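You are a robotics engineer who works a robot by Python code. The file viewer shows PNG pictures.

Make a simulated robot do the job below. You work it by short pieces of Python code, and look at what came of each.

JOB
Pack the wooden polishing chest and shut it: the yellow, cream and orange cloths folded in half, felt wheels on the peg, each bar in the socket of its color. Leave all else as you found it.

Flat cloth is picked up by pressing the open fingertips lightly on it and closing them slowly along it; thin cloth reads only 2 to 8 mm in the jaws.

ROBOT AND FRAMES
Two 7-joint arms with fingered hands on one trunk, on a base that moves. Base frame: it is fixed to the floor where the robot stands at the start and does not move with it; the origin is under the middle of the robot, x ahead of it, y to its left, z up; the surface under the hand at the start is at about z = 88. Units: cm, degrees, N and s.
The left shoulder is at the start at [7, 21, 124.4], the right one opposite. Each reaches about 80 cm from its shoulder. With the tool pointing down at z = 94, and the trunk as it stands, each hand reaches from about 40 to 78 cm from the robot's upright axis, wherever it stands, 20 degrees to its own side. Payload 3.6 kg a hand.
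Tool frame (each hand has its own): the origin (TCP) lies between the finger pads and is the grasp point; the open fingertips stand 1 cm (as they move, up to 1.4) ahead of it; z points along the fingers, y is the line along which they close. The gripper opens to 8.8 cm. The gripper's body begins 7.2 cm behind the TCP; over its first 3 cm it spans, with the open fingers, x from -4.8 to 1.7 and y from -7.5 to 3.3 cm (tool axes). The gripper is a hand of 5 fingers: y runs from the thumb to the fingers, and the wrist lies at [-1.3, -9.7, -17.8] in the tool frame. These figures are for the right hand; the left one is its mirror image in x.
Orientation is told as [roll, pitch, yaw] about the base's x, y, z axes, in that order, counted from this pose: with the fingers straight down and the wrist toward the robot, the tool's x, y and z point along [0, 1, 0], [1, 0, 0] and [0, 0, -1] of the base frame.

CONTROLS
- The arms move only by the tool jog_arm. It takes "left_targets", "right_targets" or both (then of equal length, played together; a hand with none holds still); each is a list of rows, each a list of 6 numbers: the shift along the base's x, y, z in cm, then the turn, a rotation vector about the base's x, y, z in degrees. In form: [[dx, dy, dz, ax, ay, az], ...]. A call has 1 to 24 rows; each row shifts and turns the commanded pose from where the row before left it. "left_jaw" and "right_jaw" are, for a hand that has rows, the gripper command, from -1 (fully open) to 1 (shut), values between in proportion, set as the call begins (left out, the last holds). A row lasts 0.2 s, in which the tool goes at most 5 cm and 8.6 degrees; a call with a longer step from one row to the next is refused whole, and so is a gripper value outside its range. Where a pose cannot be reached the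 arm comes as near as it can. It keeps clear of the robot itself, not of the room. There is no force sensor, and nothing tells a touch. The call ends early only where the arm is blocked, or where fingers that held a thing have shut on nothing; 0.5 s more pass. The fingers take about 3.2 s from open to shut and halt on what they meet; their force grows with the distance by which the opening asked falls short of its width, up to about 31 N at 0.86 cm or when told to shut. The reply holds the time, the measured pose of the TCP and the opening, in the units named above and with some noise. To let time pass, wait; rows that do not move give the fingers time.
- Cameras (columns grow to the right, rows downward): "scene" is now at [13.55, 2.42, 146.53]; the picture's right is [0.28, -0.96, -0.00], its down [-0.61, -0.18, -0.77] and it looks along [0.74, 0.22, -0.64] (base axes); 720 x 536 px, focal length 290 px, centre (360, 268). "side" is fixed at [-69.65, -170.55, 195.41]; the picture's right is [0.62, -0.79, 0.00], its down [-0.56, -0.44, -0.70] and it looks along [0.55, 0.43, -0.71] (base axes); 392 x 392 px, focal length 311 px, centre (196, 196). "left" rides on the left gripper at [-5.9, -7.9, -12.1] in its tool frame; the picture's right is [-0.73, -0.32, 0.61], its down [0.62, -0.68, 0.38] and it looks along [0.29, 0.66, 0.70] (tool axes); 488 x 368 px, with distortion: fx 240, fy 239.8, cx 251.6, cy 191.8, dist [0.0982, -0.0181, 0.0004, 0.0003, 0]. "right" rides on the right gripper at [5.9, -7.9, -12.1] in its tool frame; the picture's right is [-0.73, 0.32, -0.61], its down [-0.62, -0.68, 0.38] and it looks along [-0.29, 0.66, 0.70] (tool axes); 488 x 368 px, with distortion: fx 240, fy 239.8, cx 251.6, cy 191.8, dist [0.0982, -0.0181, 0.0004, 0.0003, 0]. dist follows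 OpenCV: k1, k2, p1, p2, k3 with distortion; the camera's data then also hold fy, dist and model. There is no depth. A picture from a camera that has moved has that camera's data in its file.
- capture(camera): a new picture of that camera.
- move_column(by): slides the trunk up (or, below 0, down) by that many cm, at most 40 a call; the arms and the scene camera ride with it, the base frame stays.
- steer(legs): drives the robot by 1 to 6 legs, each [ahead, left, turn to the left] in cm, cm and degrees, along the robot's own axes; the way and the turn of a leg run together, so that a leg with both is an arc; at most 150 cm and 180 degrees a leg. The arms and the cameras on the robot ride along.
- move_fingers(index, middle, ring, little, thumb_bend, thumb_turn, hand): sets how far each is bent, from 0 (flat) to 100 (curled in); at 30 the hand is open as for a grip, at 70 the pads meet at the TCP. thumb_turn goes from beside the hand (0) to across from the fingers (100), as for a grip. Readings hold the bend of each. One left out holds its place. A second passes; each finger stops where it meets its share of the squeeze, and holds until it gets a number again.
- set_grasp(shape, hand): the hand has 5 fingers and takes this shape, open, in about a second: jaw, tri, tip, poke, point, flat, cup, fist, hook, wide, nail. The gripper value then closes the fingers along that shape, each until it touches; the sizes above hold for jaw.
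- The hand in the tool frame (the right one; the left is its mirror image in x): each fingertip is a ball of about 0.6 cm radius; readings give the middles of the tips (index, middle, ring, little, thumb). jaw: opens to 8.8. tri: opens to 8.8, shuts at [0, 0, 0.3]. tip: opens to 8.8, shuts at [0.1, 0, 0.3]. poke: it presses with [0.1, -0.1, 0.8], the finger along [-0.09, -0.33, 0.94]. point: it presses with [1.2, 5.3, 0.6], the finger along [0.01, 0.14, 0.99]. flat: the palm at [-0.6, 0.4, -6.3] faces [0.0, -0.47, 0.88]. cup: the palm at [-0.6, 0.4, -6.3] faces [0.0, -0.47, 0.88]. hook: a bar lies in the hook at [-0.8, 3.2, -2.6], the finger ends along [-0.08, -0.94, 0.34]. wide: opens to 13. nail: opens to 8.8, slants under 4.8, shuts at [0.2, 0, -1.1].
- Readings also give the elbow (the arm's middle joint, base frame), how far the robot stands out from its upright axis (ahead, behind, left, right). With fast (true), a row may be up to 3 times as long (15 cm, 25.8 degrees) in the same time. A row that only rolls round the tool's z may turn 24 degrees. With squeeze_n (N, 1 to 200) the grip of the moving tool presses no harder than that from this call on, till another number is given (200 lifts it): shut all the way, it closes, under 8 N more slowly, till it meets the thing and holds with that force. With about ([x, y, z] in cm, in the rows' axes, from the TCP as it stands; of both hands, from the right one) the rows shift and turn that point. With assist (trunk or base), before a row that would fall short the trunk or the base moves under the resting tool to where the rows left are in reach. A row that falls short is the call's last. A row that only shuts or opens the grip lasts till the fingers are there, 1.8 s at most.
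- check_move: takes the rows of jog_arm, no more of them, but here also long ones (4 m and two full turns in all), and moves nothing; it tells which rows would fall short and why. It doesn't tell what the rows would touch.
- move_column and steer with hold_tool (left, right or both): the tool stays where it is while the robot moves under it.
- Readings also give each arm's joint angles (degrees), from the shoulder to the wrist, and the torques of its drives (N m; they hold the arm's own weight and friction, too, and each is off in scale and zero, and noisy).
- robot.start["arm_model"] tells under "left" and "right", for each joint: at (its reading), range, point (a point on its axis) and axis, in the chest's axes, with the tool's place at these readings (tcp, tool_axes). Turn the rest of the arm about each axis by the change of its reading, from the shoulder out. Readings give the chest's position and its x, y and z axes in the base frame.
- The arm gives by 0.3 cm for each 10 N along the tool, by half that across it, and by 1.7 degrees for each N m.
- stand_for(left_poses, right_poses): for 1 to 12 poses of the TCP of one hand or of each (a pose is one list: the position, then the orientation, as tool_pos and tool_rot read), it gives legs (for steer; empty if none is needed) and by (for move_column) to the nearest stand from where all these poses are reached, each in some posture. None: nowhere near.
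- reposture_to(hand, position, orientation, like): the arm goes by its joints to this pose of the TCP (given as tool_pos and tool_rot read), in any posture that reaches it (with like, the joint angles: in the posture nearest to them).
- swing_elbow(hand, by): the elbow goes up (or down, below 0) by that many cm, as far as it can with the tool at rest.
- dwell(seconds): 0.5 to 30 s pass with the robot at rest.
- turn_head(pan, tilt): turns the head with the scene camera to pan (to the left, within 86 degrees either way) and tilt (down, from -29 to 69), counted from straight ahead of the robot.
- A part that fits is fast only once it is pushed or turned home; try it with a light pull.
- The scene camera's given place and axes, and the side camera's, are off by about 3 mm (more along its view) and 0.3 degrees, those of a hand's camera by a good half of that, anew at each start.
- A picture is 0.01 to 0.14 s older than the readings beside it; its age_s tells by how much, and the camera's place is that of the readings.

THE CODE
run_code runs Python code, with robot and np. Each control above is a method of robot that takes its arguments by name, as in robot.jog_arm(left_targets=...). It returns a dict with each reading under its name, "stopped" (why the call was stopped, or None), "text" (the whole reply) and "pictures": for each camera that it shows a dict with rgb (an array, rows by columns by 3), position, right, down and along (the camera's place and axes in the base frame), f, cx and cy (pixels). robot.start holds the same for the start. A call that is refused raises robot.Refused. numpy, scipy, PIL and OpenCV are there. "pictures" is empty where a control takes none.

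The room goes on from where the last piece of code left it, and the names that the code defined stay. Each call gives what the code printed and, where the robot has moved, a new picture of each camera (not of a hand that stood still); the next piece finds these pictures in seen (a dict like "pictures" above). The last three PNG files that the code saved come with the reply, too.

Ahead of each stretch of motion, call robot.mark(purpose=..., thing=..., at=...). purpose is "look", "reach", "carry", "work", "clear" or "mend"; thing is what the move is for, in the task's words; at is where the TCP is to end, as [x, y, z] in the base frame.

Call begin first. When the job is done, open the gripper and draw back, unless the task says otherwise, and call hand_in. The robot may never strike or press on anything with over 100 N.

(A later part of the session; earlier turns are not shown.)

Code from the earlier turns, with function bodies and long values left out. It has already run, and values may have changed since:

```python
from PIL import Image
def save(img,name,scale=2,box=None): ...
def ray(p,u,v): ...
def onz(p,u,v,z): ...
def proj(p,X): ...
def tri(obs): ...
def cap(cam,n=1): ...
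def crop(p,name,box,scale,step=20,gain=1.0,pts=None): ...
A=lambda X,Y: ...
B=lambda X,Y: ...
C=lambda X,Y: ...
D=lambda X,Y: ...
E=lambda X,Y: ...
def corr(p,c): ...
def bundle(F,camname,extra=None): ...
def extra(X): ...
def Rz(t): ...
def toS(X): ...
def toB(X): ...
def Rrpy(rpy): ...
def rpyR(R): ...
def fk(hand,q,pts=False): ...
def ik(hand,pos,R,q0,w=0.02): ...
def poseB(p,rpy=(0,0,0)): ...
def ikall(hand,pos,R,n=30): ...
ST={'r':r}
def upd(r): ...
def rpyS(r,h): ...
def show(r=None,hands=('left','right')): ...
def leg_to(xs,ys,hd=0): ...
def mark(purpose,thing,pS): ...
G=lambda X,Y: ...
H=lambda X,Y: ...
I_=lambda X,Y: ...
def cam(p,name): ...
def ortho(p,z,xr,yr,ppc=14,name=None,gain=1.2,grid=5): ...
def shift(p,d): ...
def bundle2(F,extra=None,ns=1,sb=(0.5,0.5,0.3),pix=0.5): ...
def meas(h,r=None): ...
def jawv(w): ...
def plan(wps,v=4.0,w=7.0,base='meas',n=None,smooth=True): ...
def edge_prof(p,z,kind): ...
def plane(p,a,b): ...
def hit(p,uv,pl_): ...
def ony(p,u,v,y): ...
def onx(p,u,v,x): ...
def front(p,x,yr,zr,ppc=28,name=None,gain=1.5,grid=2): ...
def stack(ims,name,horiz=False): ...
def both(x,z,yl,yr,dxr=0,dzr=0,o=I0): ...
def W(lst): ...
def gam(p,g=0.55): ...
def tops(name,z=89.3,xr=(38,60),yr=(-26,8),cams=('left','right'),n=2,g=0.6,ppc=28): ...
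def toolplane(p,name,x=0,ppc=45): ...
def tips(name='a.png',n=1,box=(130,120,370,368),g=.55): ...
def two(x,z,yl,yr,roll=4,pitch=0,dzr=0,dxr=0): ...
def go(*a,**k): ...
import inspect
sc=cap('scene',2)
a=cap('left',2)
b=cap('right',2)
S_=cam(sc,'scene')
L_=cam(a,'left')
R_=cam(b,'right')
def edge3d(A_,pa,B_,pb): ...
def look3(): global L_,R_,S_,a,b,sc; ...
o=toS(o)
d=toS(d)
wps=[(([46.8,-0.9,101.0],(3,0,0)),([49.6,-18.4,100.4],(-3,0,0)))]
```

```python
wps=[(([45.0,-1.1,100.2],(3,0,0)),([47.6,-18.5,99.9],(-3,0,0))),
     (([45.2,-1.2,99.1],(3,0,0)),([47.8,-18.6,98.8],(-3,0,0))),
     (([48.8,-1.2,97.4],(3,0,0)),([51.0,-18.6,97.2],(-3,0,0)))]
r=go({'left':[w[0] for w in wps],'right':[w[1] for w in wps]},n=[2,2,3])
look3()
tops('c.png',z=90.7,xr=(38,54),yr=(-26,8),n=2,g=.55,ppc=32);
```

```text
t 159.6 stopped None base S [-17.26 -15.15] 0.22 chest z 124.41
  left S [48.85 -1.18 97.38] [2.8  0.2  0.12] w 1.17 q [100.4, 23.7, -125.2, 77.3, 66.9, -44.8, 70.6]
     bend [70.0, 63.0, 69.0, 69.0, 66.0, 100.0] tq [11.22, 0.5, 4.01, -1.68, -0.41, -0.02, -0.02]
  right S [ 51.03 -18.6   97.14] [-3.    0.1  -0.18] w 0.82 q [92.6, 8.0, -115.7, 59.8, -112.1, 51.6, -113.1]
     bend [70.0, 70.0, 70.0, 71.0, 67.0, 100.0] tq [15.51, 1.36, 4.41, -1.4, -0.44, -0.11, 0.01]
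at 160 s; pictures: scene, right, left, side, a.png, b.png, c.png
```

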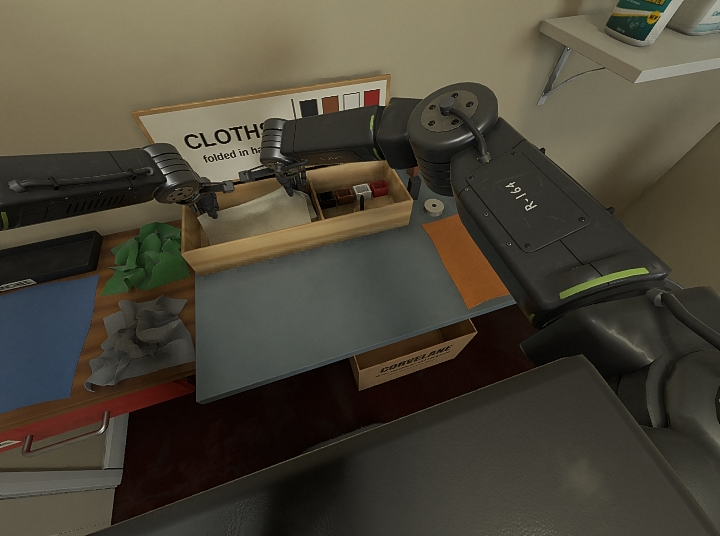

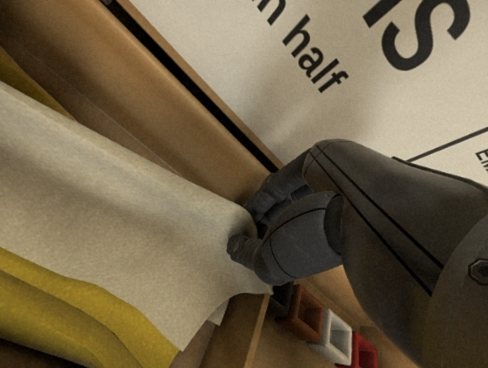

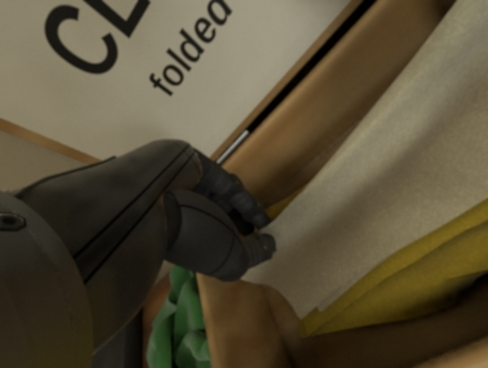

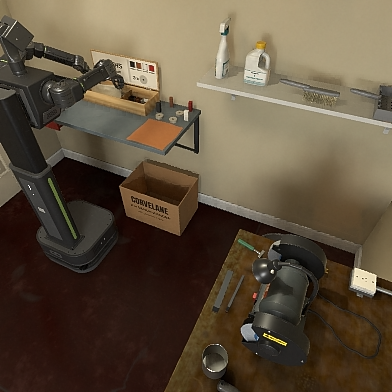

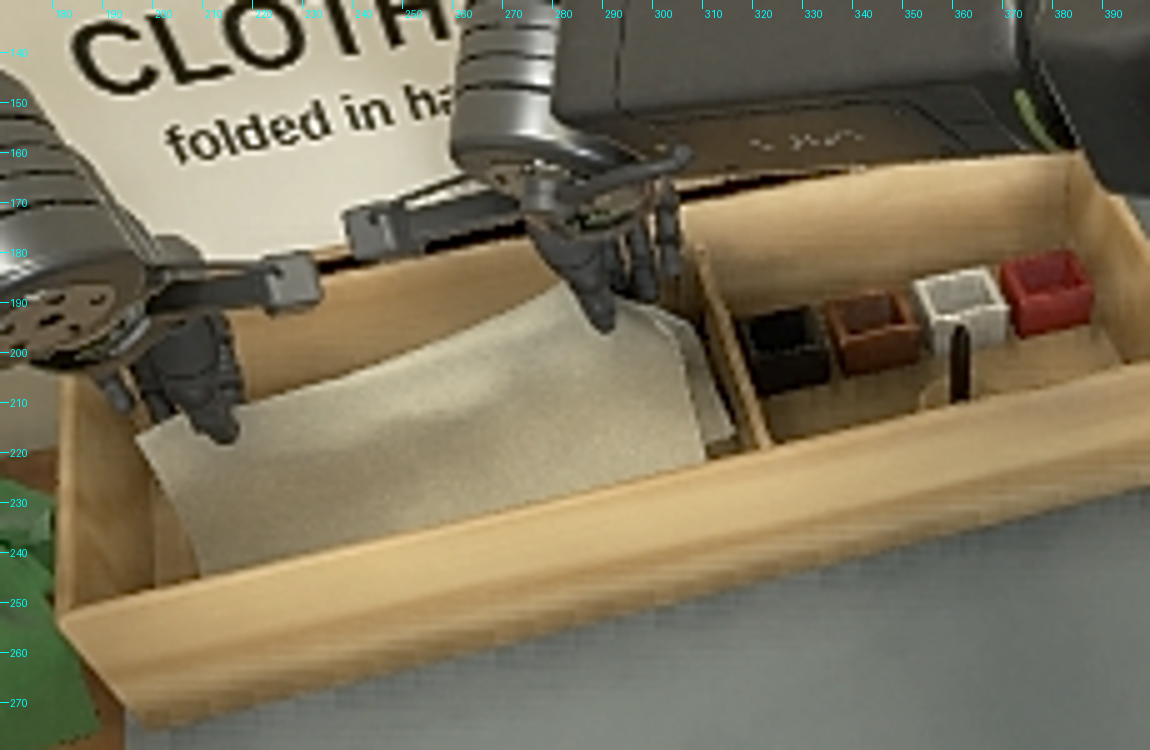

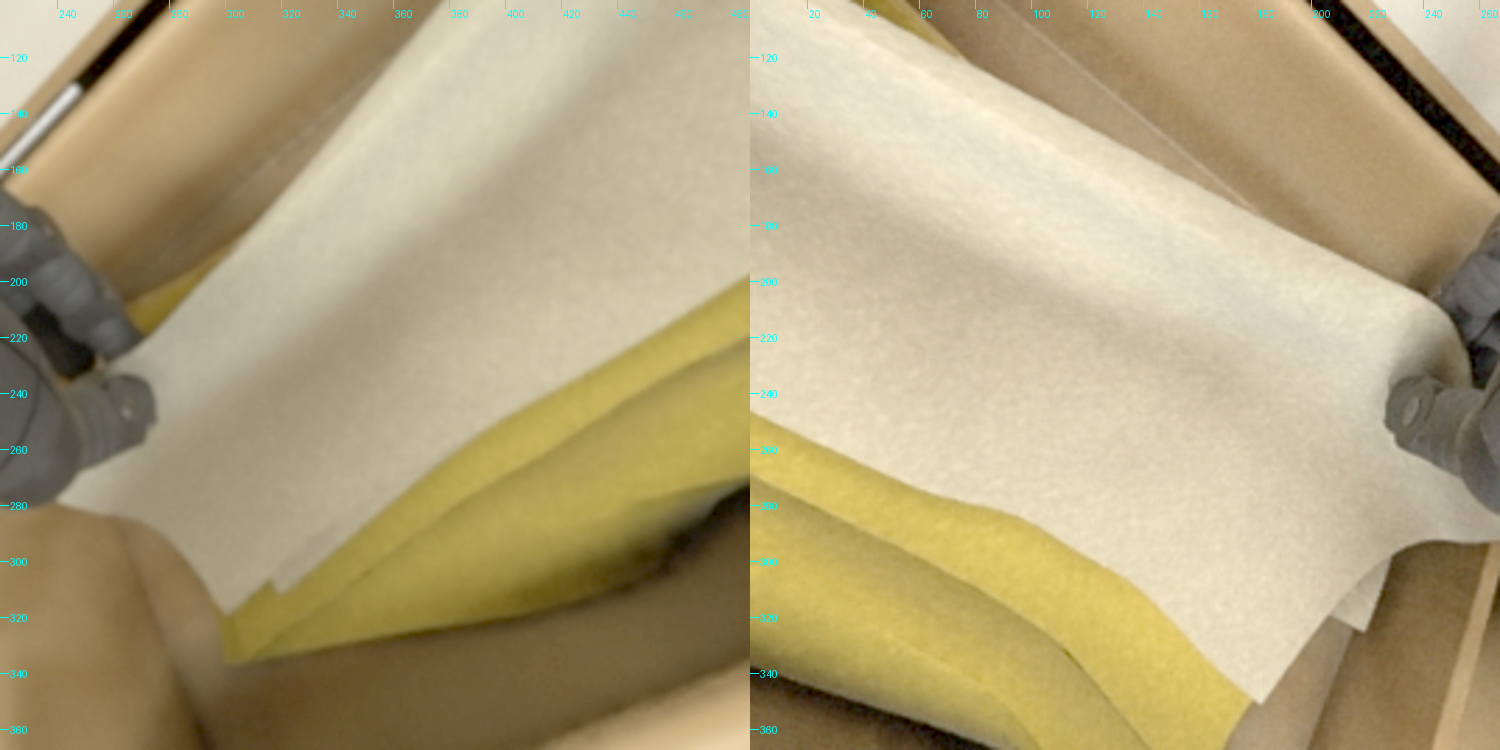

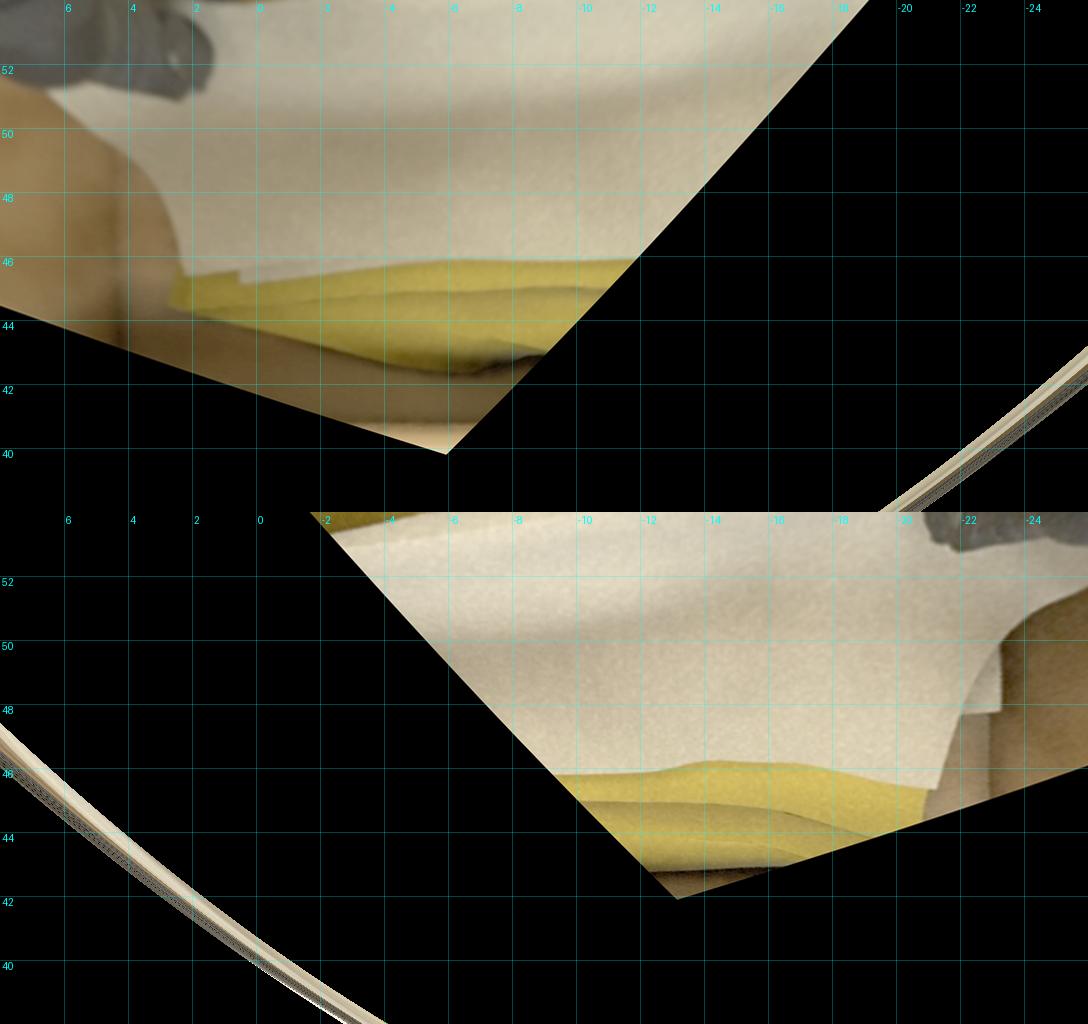

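```python
mark('work','fold cream cloth into chest',(53,-1.2,92.7))
wps=[(([51.8,-1.3,95.0],(3,-2,0)),([53.8,-18.9,95.6],(-4,-6,0))),
     (([53.0,-1.3,92.8],(3,-4,0)),([54.1,-19.0,93.6],(-4,-10,0)))]
r=go({'left':[w[0] for w in wps],'right':[w[1] for w in wps]},n=[3,3])
look3()
tops('c.png',z=90.7,xr=(40,60),yr=(-26,8),n=2,g=.55,ppc=28);
```

```text
t 161.8 stopped None base S [-17.26 -15.15] 0.22 chest z 124.39
  left S [53.03 -1.3  92.81] [ 2.9  -4.1   0.02] w 1.17 q [89.7, 18.6, -121.0, 61.6, 60.5, -39.2, 68.4]
     bend [70.0, 63.0, 69.0, 69.0, 66.0, 100.0] tq [11.85, 0.67, 3.13, -1.83, -0.35, 0.01, -0.06]
  right S [ 54.09 -18.93  93.58] [ -3.9  -10.    -0.08] w 0.82 q [87.5, 4.7, -120.3, 53.4, -126.9, 43.7, -101.5]
     bend [70.0, 70.0, 70.0, 71.0, 67.0, 100.0] tq [15.27, 0.63, 3.97, -1.86, -0.41, 0.1, -0.01]
at 162 s; pictures: scene, right, left, side, a.png, b.png, c.png
```

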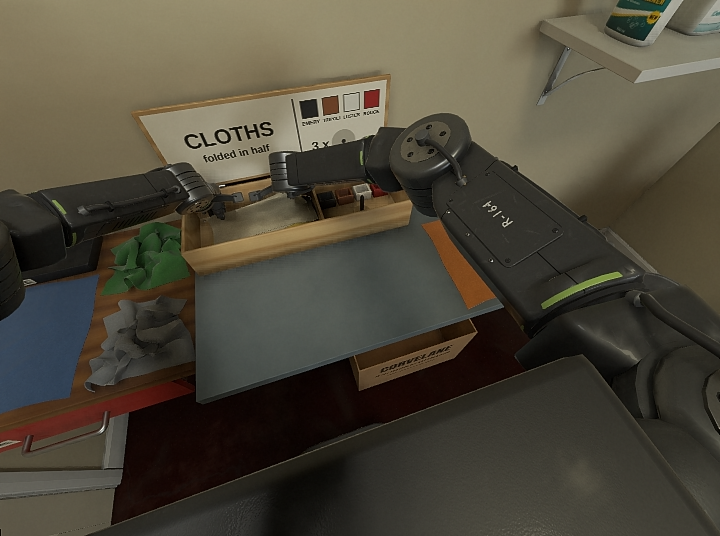

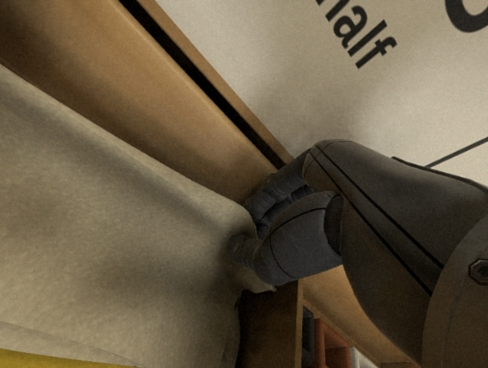

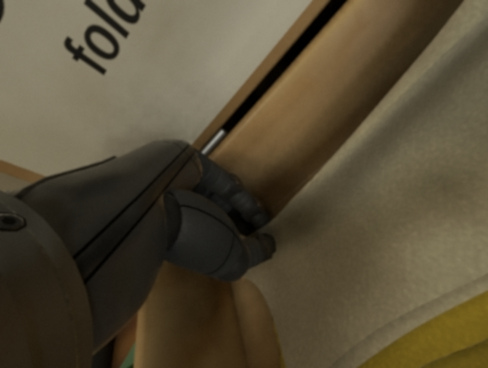

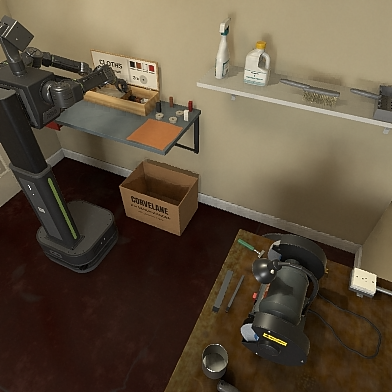

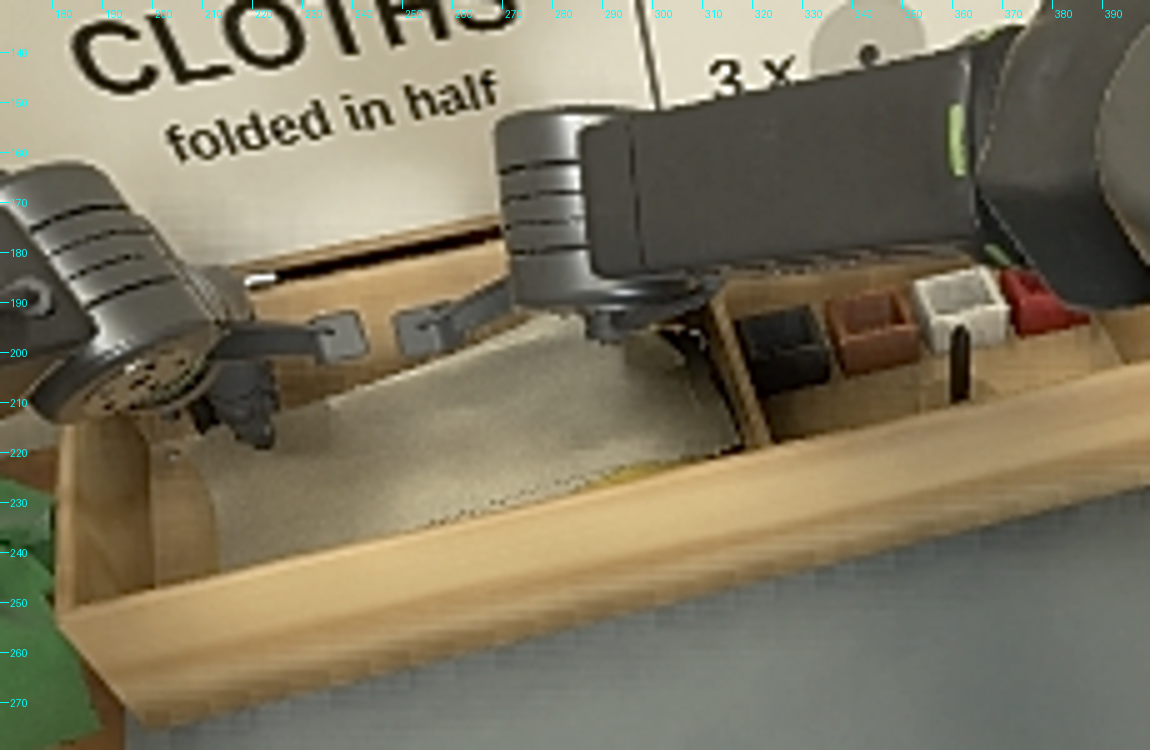

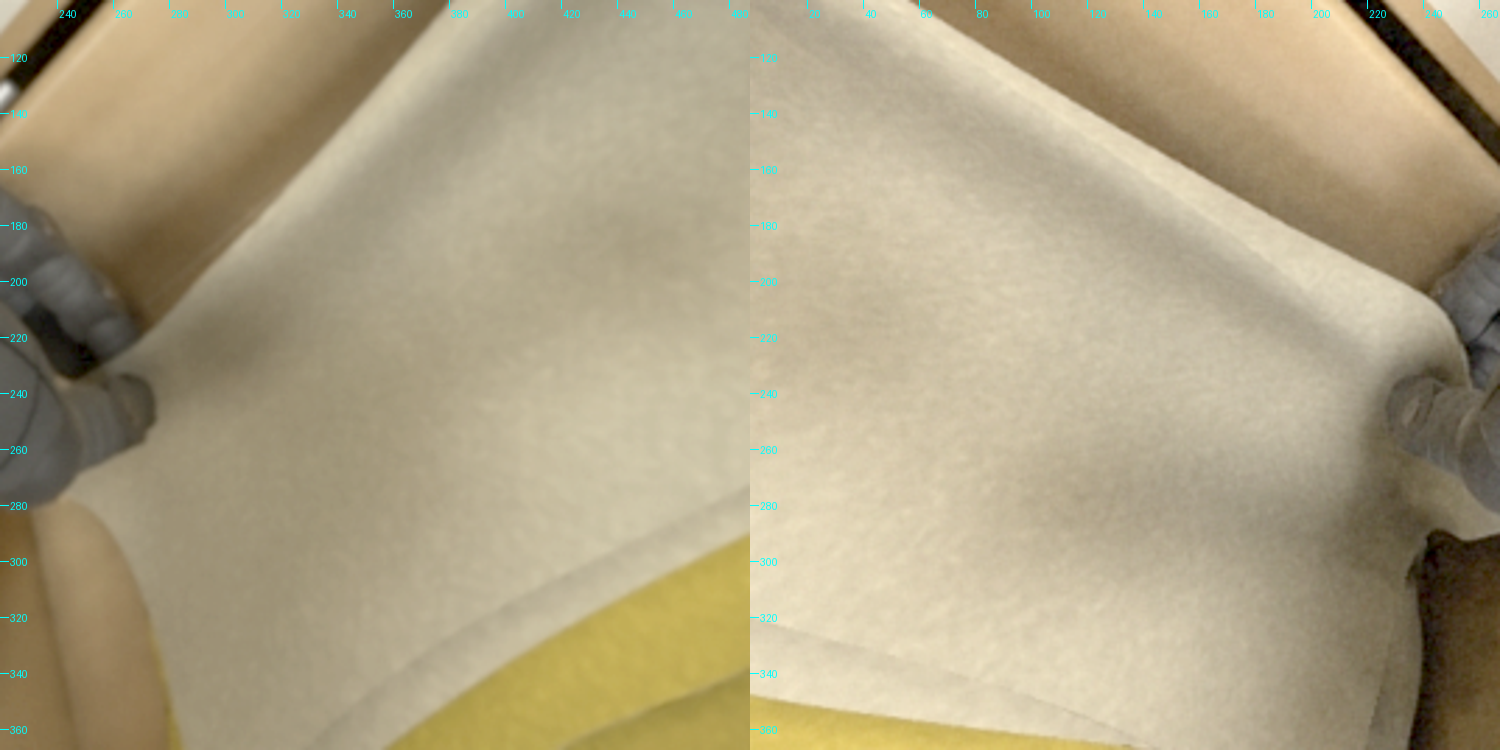

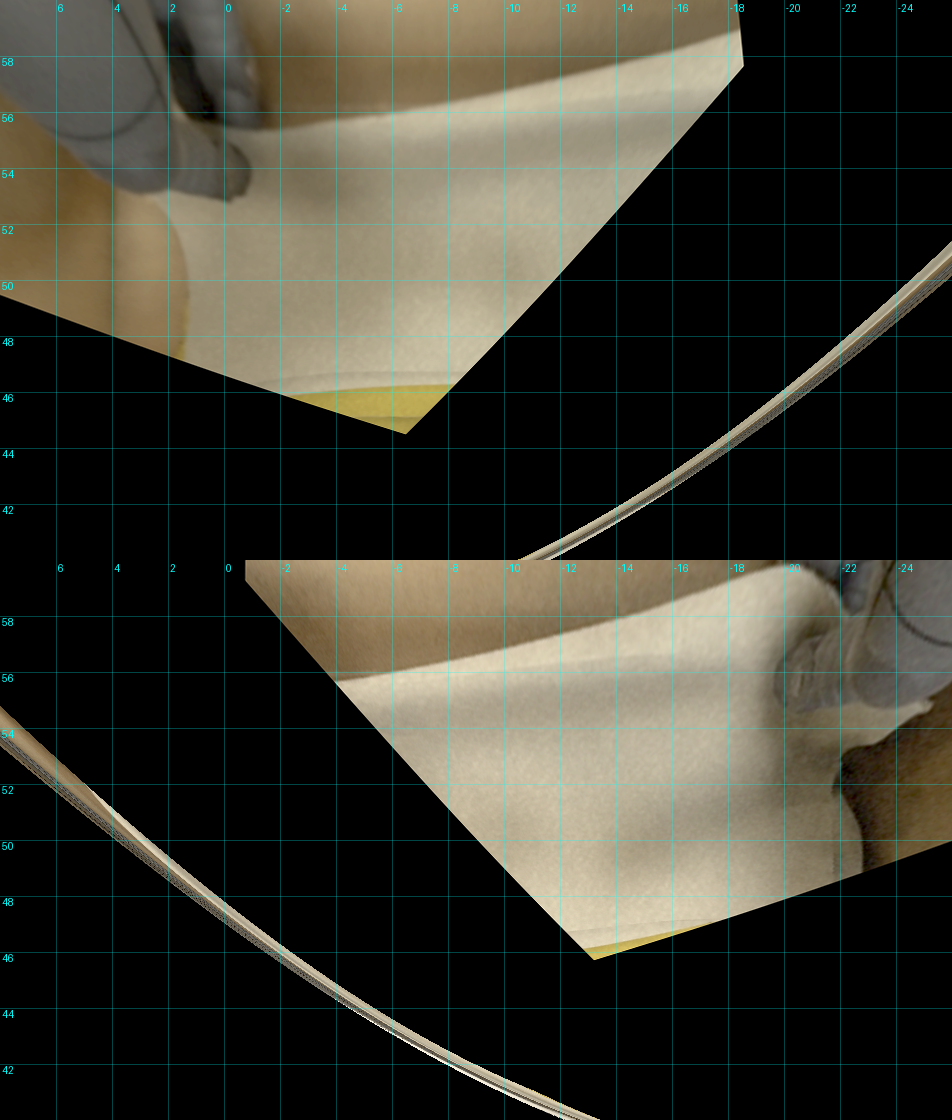

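```python
mark('clear','cream cloth',(47,-1.3,102))
wps=[(([53.3,-1.3,92.7],(3,-6,0)),([54.0,-19.0,93.4],(-4,-11,0)))]
r=go({'left':[w[0] for w in wps],'right':[w[1] for w in wps]},n=[5],jaw=jawv(3.0),squeeze_n=6)
wps=[(([52.8,-1.3,96.5],(3,-4,0)),([53.2,-18.9,97.5],(-4,-8,0))),two(47,102,-1.3,-18.9,2,0)]
r=go({'left':[w[0] for w in wps],'right':[w[1] for w in wps]},n=[3,3])
look3()
tops('c.png',z=91,xr=(40,60),yr=(-26,8),n=2,g=.55,ppc=28);
```

```text
t 164.0 stopped None base S [-17.27 -15.14] 0.22 chest z 124.39
  left S [53.13 -1.3  92.77] [ 3.4  -6.1   0.02] w 2.89 q [89.2, 18.4, -121.3, 61.5, 56.7, -38.7, 71.4]
     bend [56.0, 57.0, 56.0, 56.0, 57.0, 100.0] tq [11.37, -0.38, 3.34, -2.28, -0.48, 0.23, 0.05]
  right S [ 53.72 -19.1   93.4 ] [ -4.2  -11.4   -0.08] w 2.92 q [87.2, 4.9, -121.1, 54.6, -130.1, 43.9, -98.2]
     bend [57.0, 56.0, 56.0, 56.0, 56.0, 100.0] tq [19.13, 1.14, 5.42, -5.18, -1.63, -0.61, -0.02]
t 166.4 stopped None base S [-17.26 -15.15] 0.22 chest z 124.47
  left S [ 47.    -1.25 102.  ] [2.   0.1  0.12] w 2.96 q [103.2, 29.4, -118.4, 85.5, 66.0, -52.0, 69.4]
     bend [56.0, 56.0, 56.0, 56.0, 57.0, 100.0] tq [10.95, -0.61, 4.43, -1.37, -0.28, 0.04, -0.11]
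  right S [ 47.21 -18.87 102.05] [-1.7   0.3   0.22] w 3.08 q [100.4, 15.2, -114.9, 77.1, -112.6, 56.7, -106.2]
     bend [57.0, 56.0, 56.0, 56.0, 56.0, 100.0] tq [14.35, 1.35, 5.31, -1.19, -0.43, -0.06, 0.04]
at 166 s; pictures: scene, right, left, side, a.png, b.png, c.png
```

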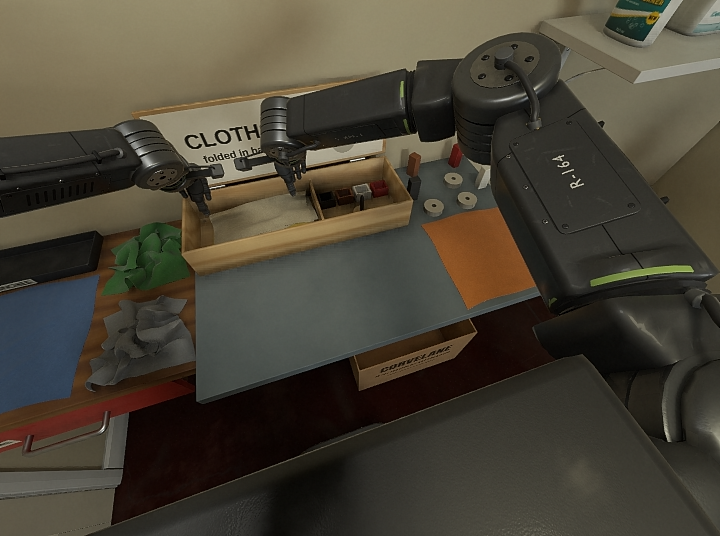

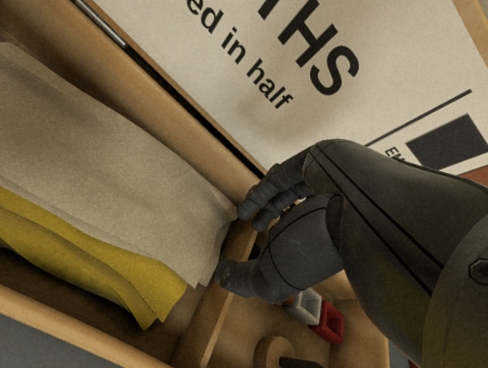

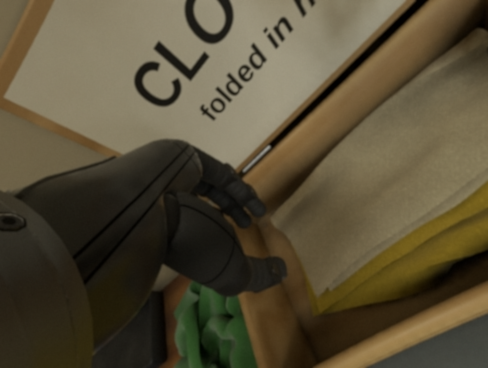

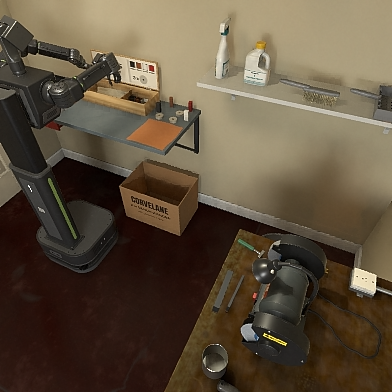

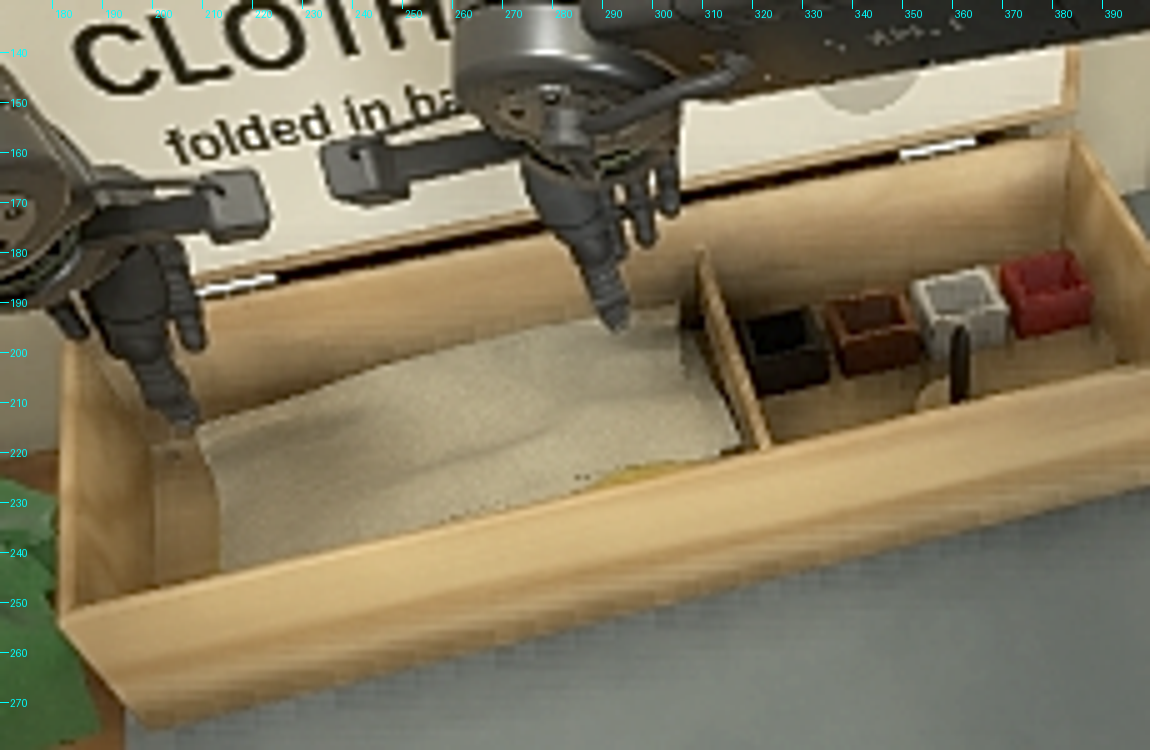

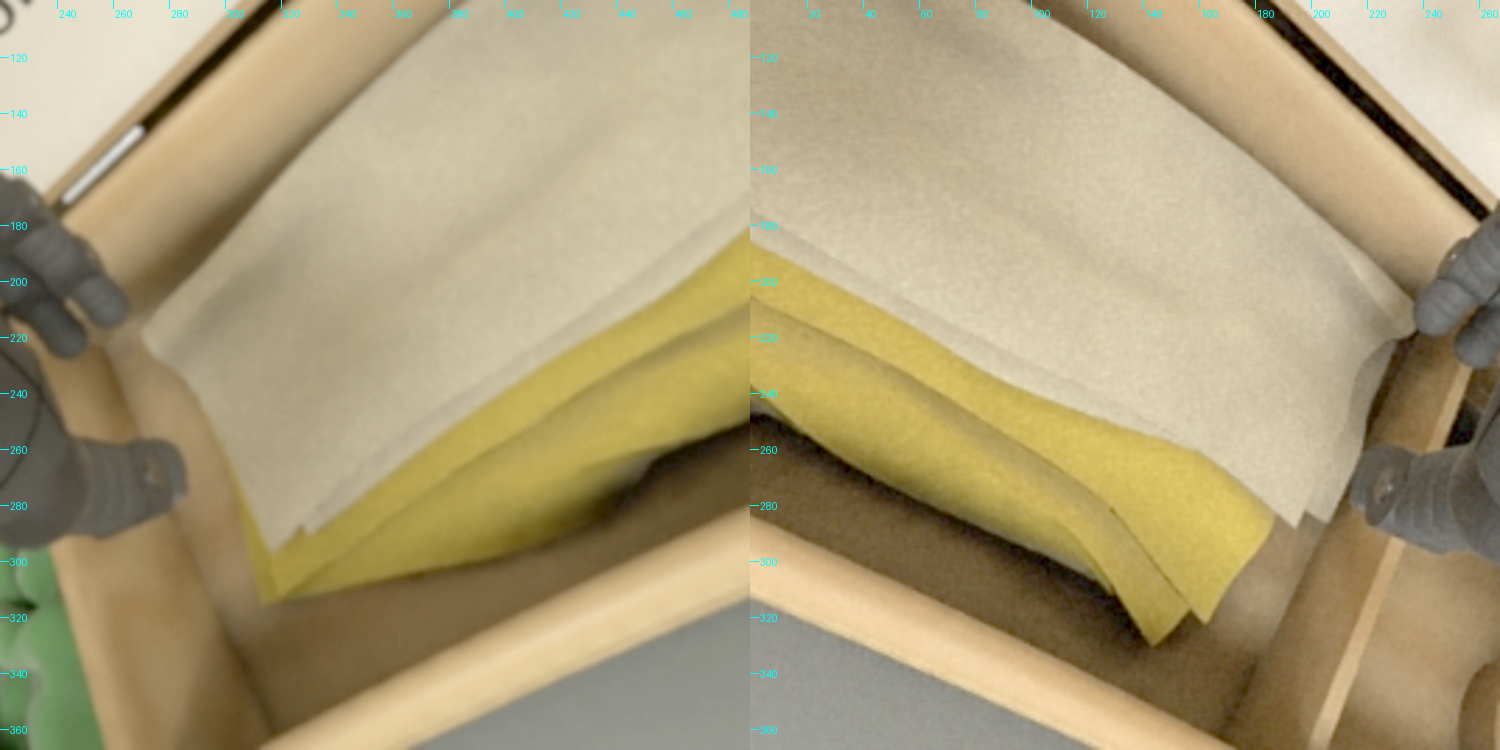

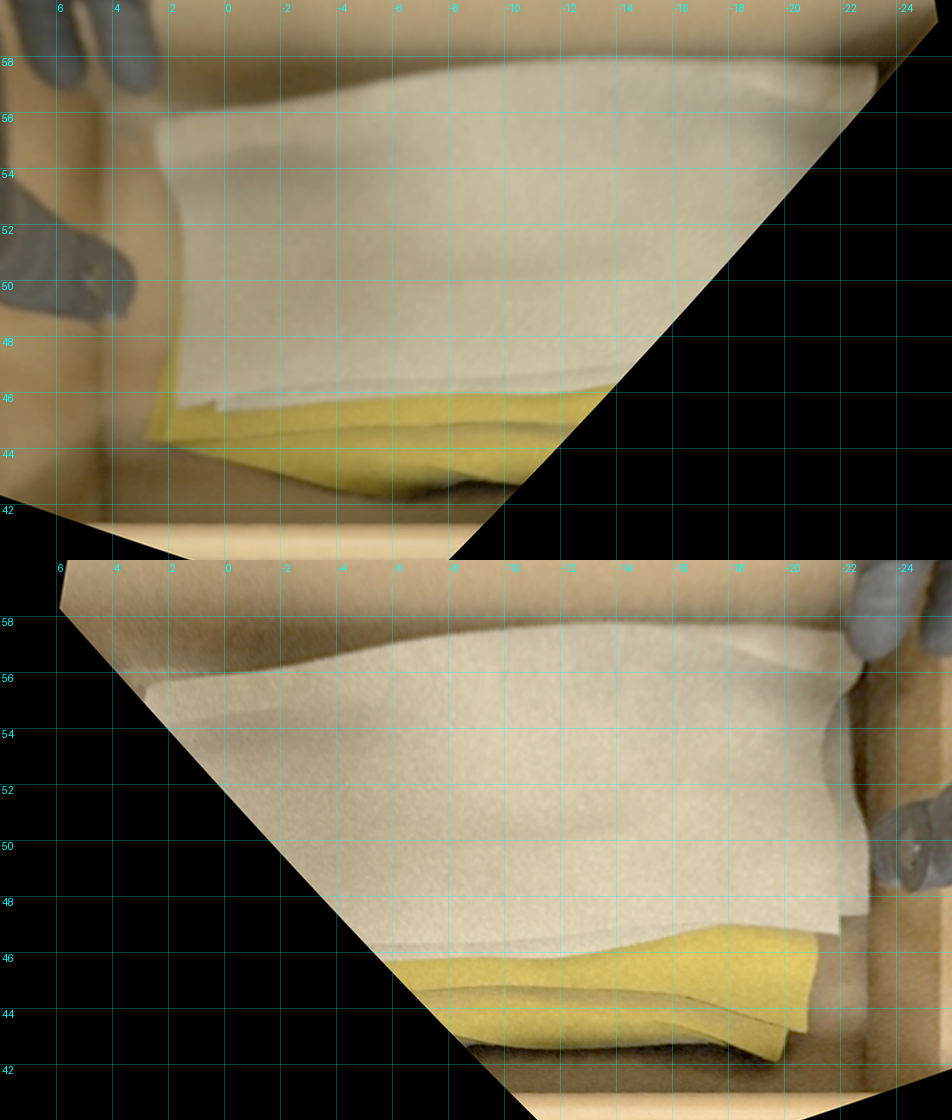

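```python
print(ST['r'].keys())
print(toS(ST['r']['right_elbow']) if 'right_elbow' in ST['r'] else '')
mark('reach','orange cloth',(26.9,-52.3,89))
leg=leg_to(-17.3,-47,0); print(leg)
r=upd(robot.steer(legs=[leg])); show(r)
sc=cap('scene',3); S_=cam(sc,'scene')
_=ortho(S_,88.1,(10,64),(-80,-40),18,'a.png',1.2,2)
```

```text
dict_keys(['stopped', 'text', 'clock', 'left_tool_pos', 'left_tool_rot', 'left_gripper_width', 'left_shape', 'left_bend', 'left_fingertips', 'left_joint angles', 'left_joint torques', 'left_elbow', 'right_tool_pos', 'right_tool_rot', 'right_gripper_width', 'right_shape', 'right_bend', 'right_fingertips', 'right_joint angles', 'right_joint torques', 'right_elbow', "left joints allow a turn about the tool's z of", "right joints allow a turn about the tool's z of", 'trunk travel left (down, up)', 'robot x, y, heading', 'stands out', 'chest position', 'chest axes', 'head pan, tilt', 'pictures'])
[ 19.71 -41.54 128.8 ]
[-0.1, -31.85, -0.22]
t 169.1 stopped None base S [-17.55 -47.1 ] -0.58 chest z 124.47
  left S [ 46.92 -33.85 102.04] [ 2.    0.1  -0.38] w 2.96 q [103.2, 29.4, -118.4, 85.4, 66.1, -52.0, 69.4]
     bend [56.0, 56.0, 56.0, 56.0, 57.0, 100.0] tq [10.54, -0.46, 4.39, -1.39, -0.37, 0.03, -0.03]
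  right S [ 46.97 -51.49 102.07] [-1.9   0.3  -0.28] w 3.08 q [100.5, 15.1, -114.9, 77.0, -112.5, 56.9, -106.4]
     bend [57.0, 56.0, 56.0, 56.0, 56.0, 100.0] tq [14.19, 0.96, 5.63, -1.43, -0.35, -0.13, 0.0]
at 169 s; pictures: scene, right, left, side, a.png
```

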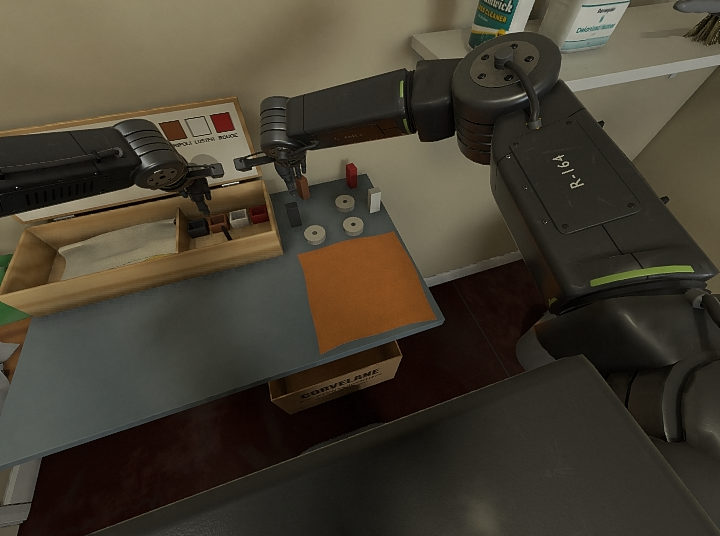

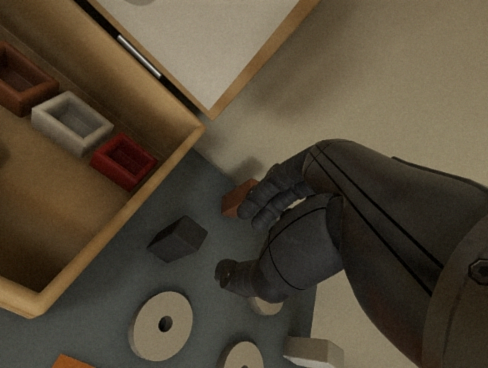

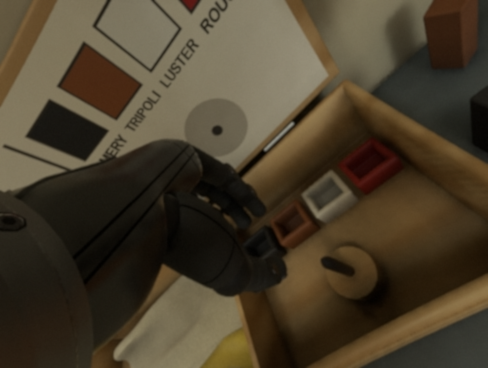

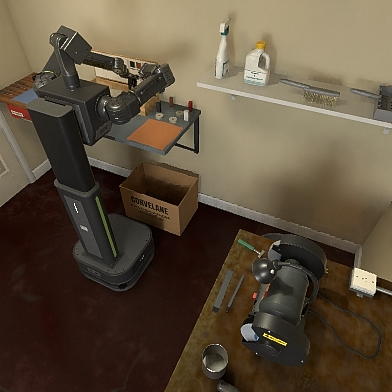

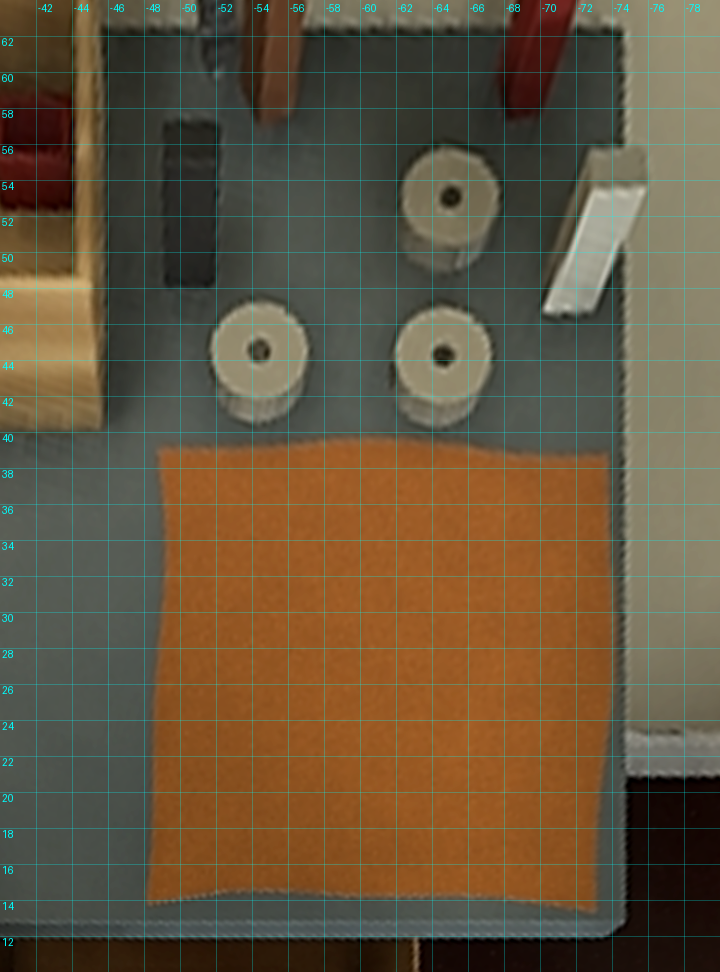

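```python
KA={'scene':cap('scene',6),'left':cap('left',6),'right':cap('right',6)}
crop(gam(KA['left'],.55),'a.png',(220,0,488,340),4,10,1.2)
crop(gam(KA['right'],.55),'b.png',(0,30,360,368),3.2,10,1.2)
crop(gam(KA['scene'],.7),'c.png',(150,140,400,270),5,10,1.2)
```

```text
at 169 s; pictures: a.png, b.png, c.png
```

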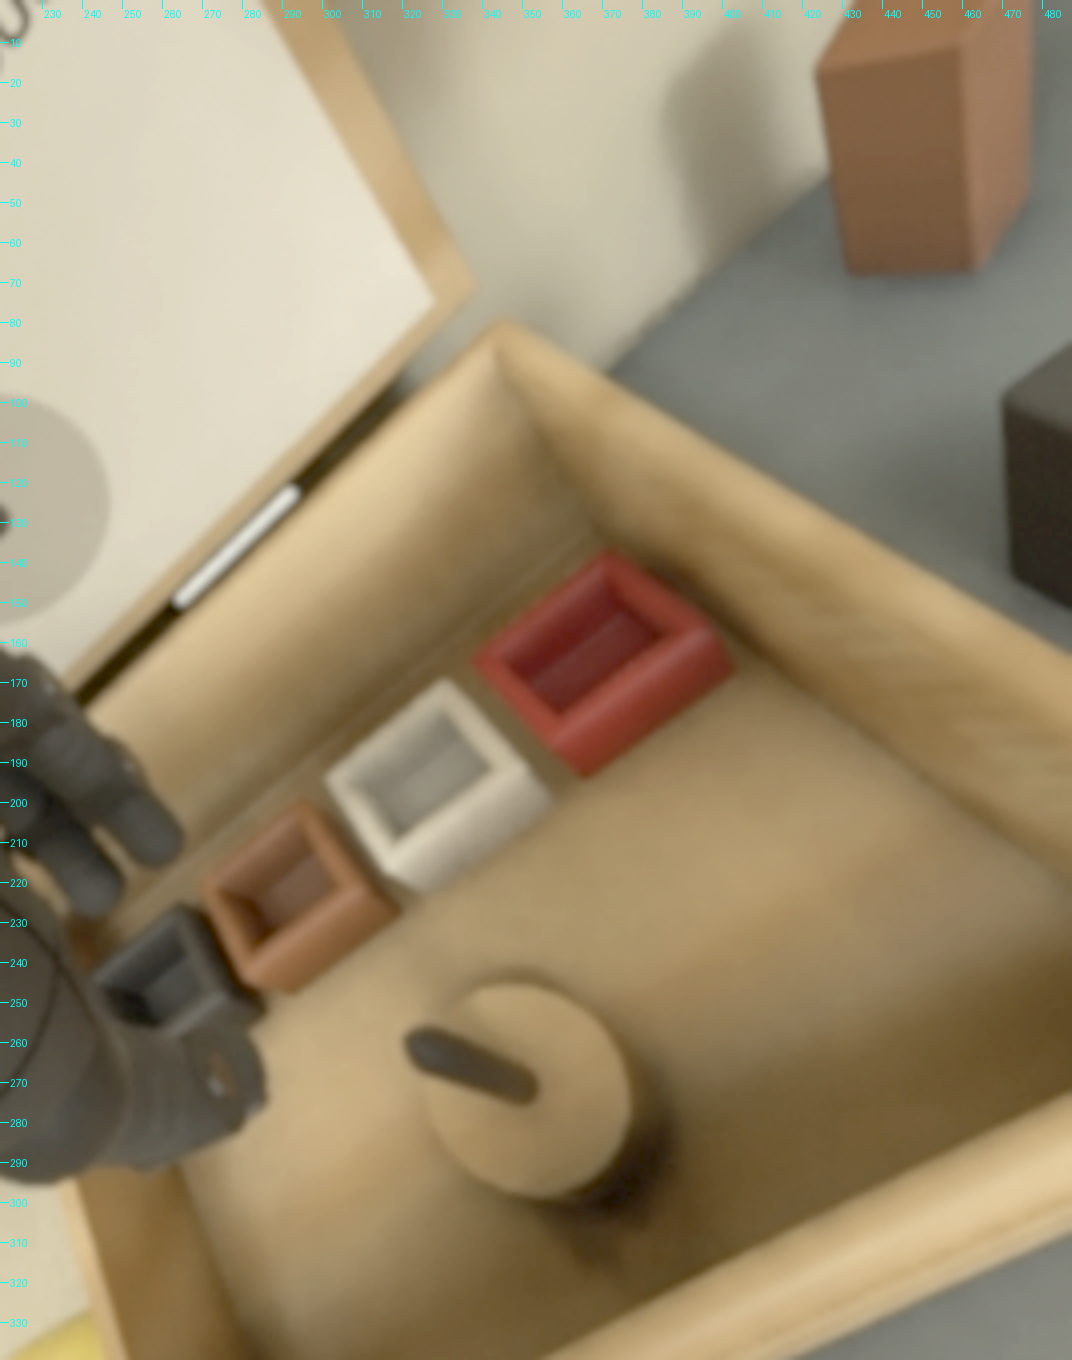

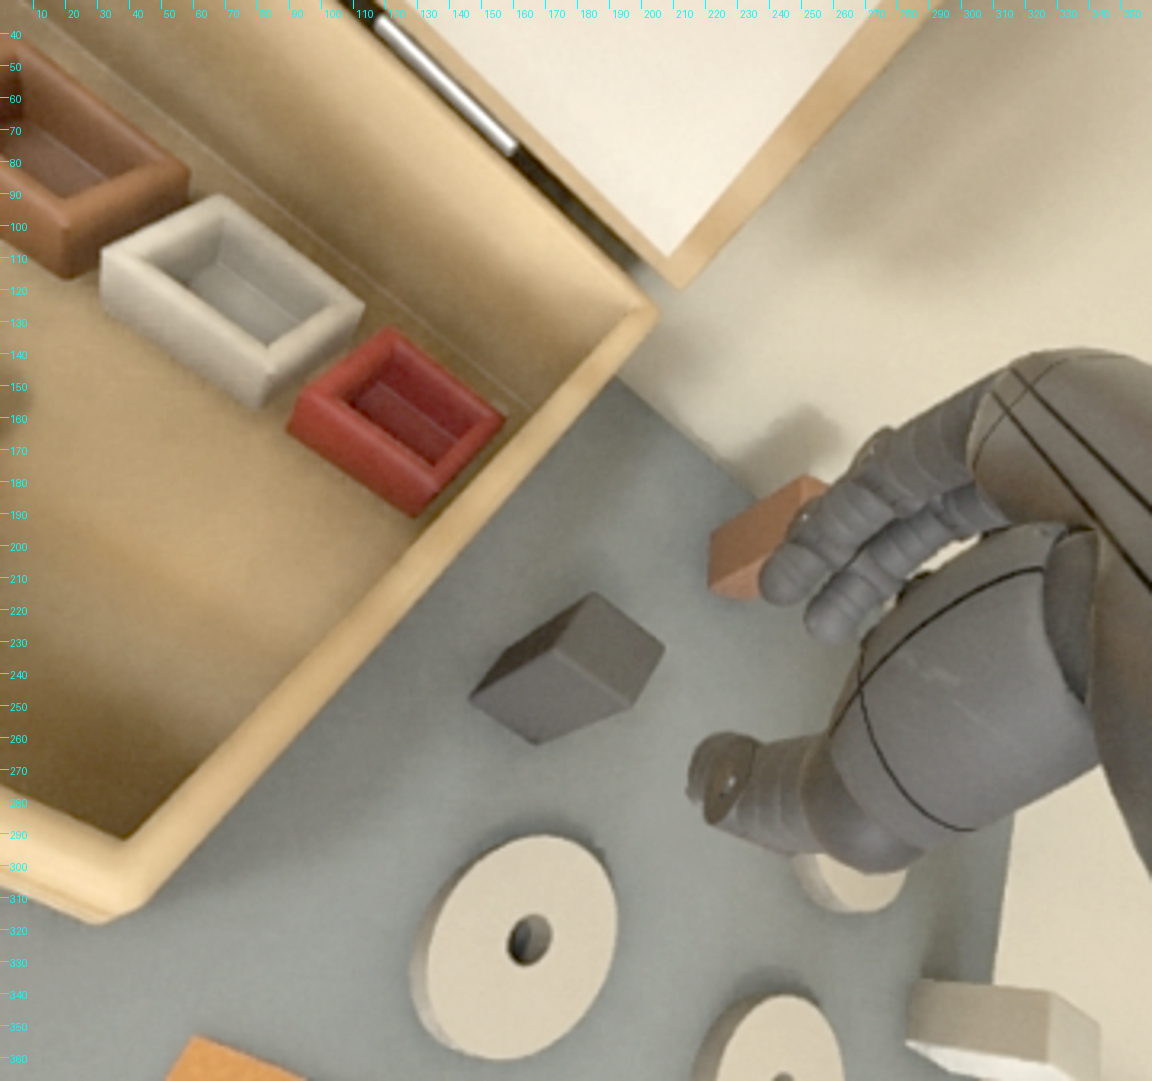

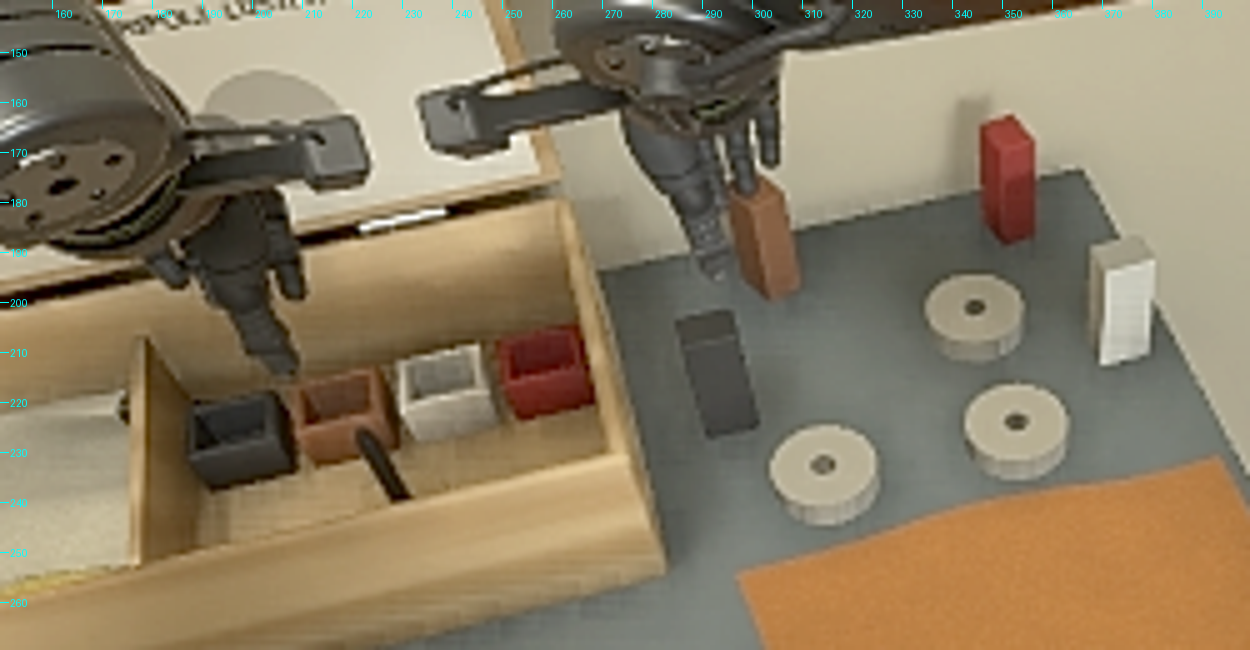

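```python
o=(0,1,0)
wps=[(([36,-44.5,100.5],o),([36,-62,100.5],o)),(([27.6,-51.8,94],o),([27.2,-69.1,94],o)),(([26.45,-52.5,89.7],o),([26.05,-69.8,89.7],o))]
W_={'left':[w[0] for w in wps],'right':[w[1] for w in wps]}
r=go(W_,check=True,n=[4,4,3])
if 'every row is in reach' in r['text']:
    r=go(W_,n=[4,4,3],jaw=jawv(4.8),squeeze_n=16)
    print(r['left_fingertips'],r['right_fingertips'])
    tips('a.png',2)
    sc=cap('scene',3); S_=cam(sc,'scene')
    _=ortho(S_,88.3,(10,44),(-78,-44),22,'b.png',1.2,2)
```

```text
rows 11 every row is in reach
left fingertips at the last pose, as now bent (base frame): [[39.8, -45.1, 89.3], [39.5, -43.7, 89.3], [39.2, -42.4, 89.5], [39.2, -41.1, 90.6], [35.6, -45.6, 89.4]]
right fingertips at the last pose, as now bent (base frame): [[43.1, -61.1, 89.3], [43.4, -62.4, 89.3], [43.8, -63.8, 89.6], [44.3, -65.0, 90.6], [39.1, -62.5, 89.5]]
t 172.5 stopped None base S [-17.55 -47.11] -0.58 chest z 124.72
  left S [ 26.59 -52.46  89.66] [ 0.    1.   -0.18] w 4.72 q [91.3, 3.4, -123.8, 105.8, 44.3, -71.9, 121.3]
     bend [48.0, 49.0, 48.0, 48.0, 49.0, 100.0] tq [8.25, 0.52, 3.88, 0.17, -0.46, -0.19, -0.07]
  right S [ 26.16 -69.74  89.63] [0.   1.2  0.12] w 4.64 q [86.2, 61.6, -122.6, 126.3, -156.0, 57.3, -88.1]
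     bend [48.0, 48.0, 48.0, 48.0, 50.0, 100.0] tq [7.94, 0.6, 4.95, 1.5, -0.39, 0.03, 0.01]
[[-0.44, 3.0, 0.38], [0.89, 3.0, 0.3], [2.3, 3.02, 0.13], [3.55, 3.17, -1.02], [-0.01, -2.97, 0.43]] [[0.51, 2.97, 0.27], [-0.87, 2.99, 0.35], [-2.34, 2.99, 0.07], [-3.56, 3.11, -0.96], [-0.02, -3.11, 0.29]]
at 172 s; pictures: scene, right, left, side, a.png, b.png
```

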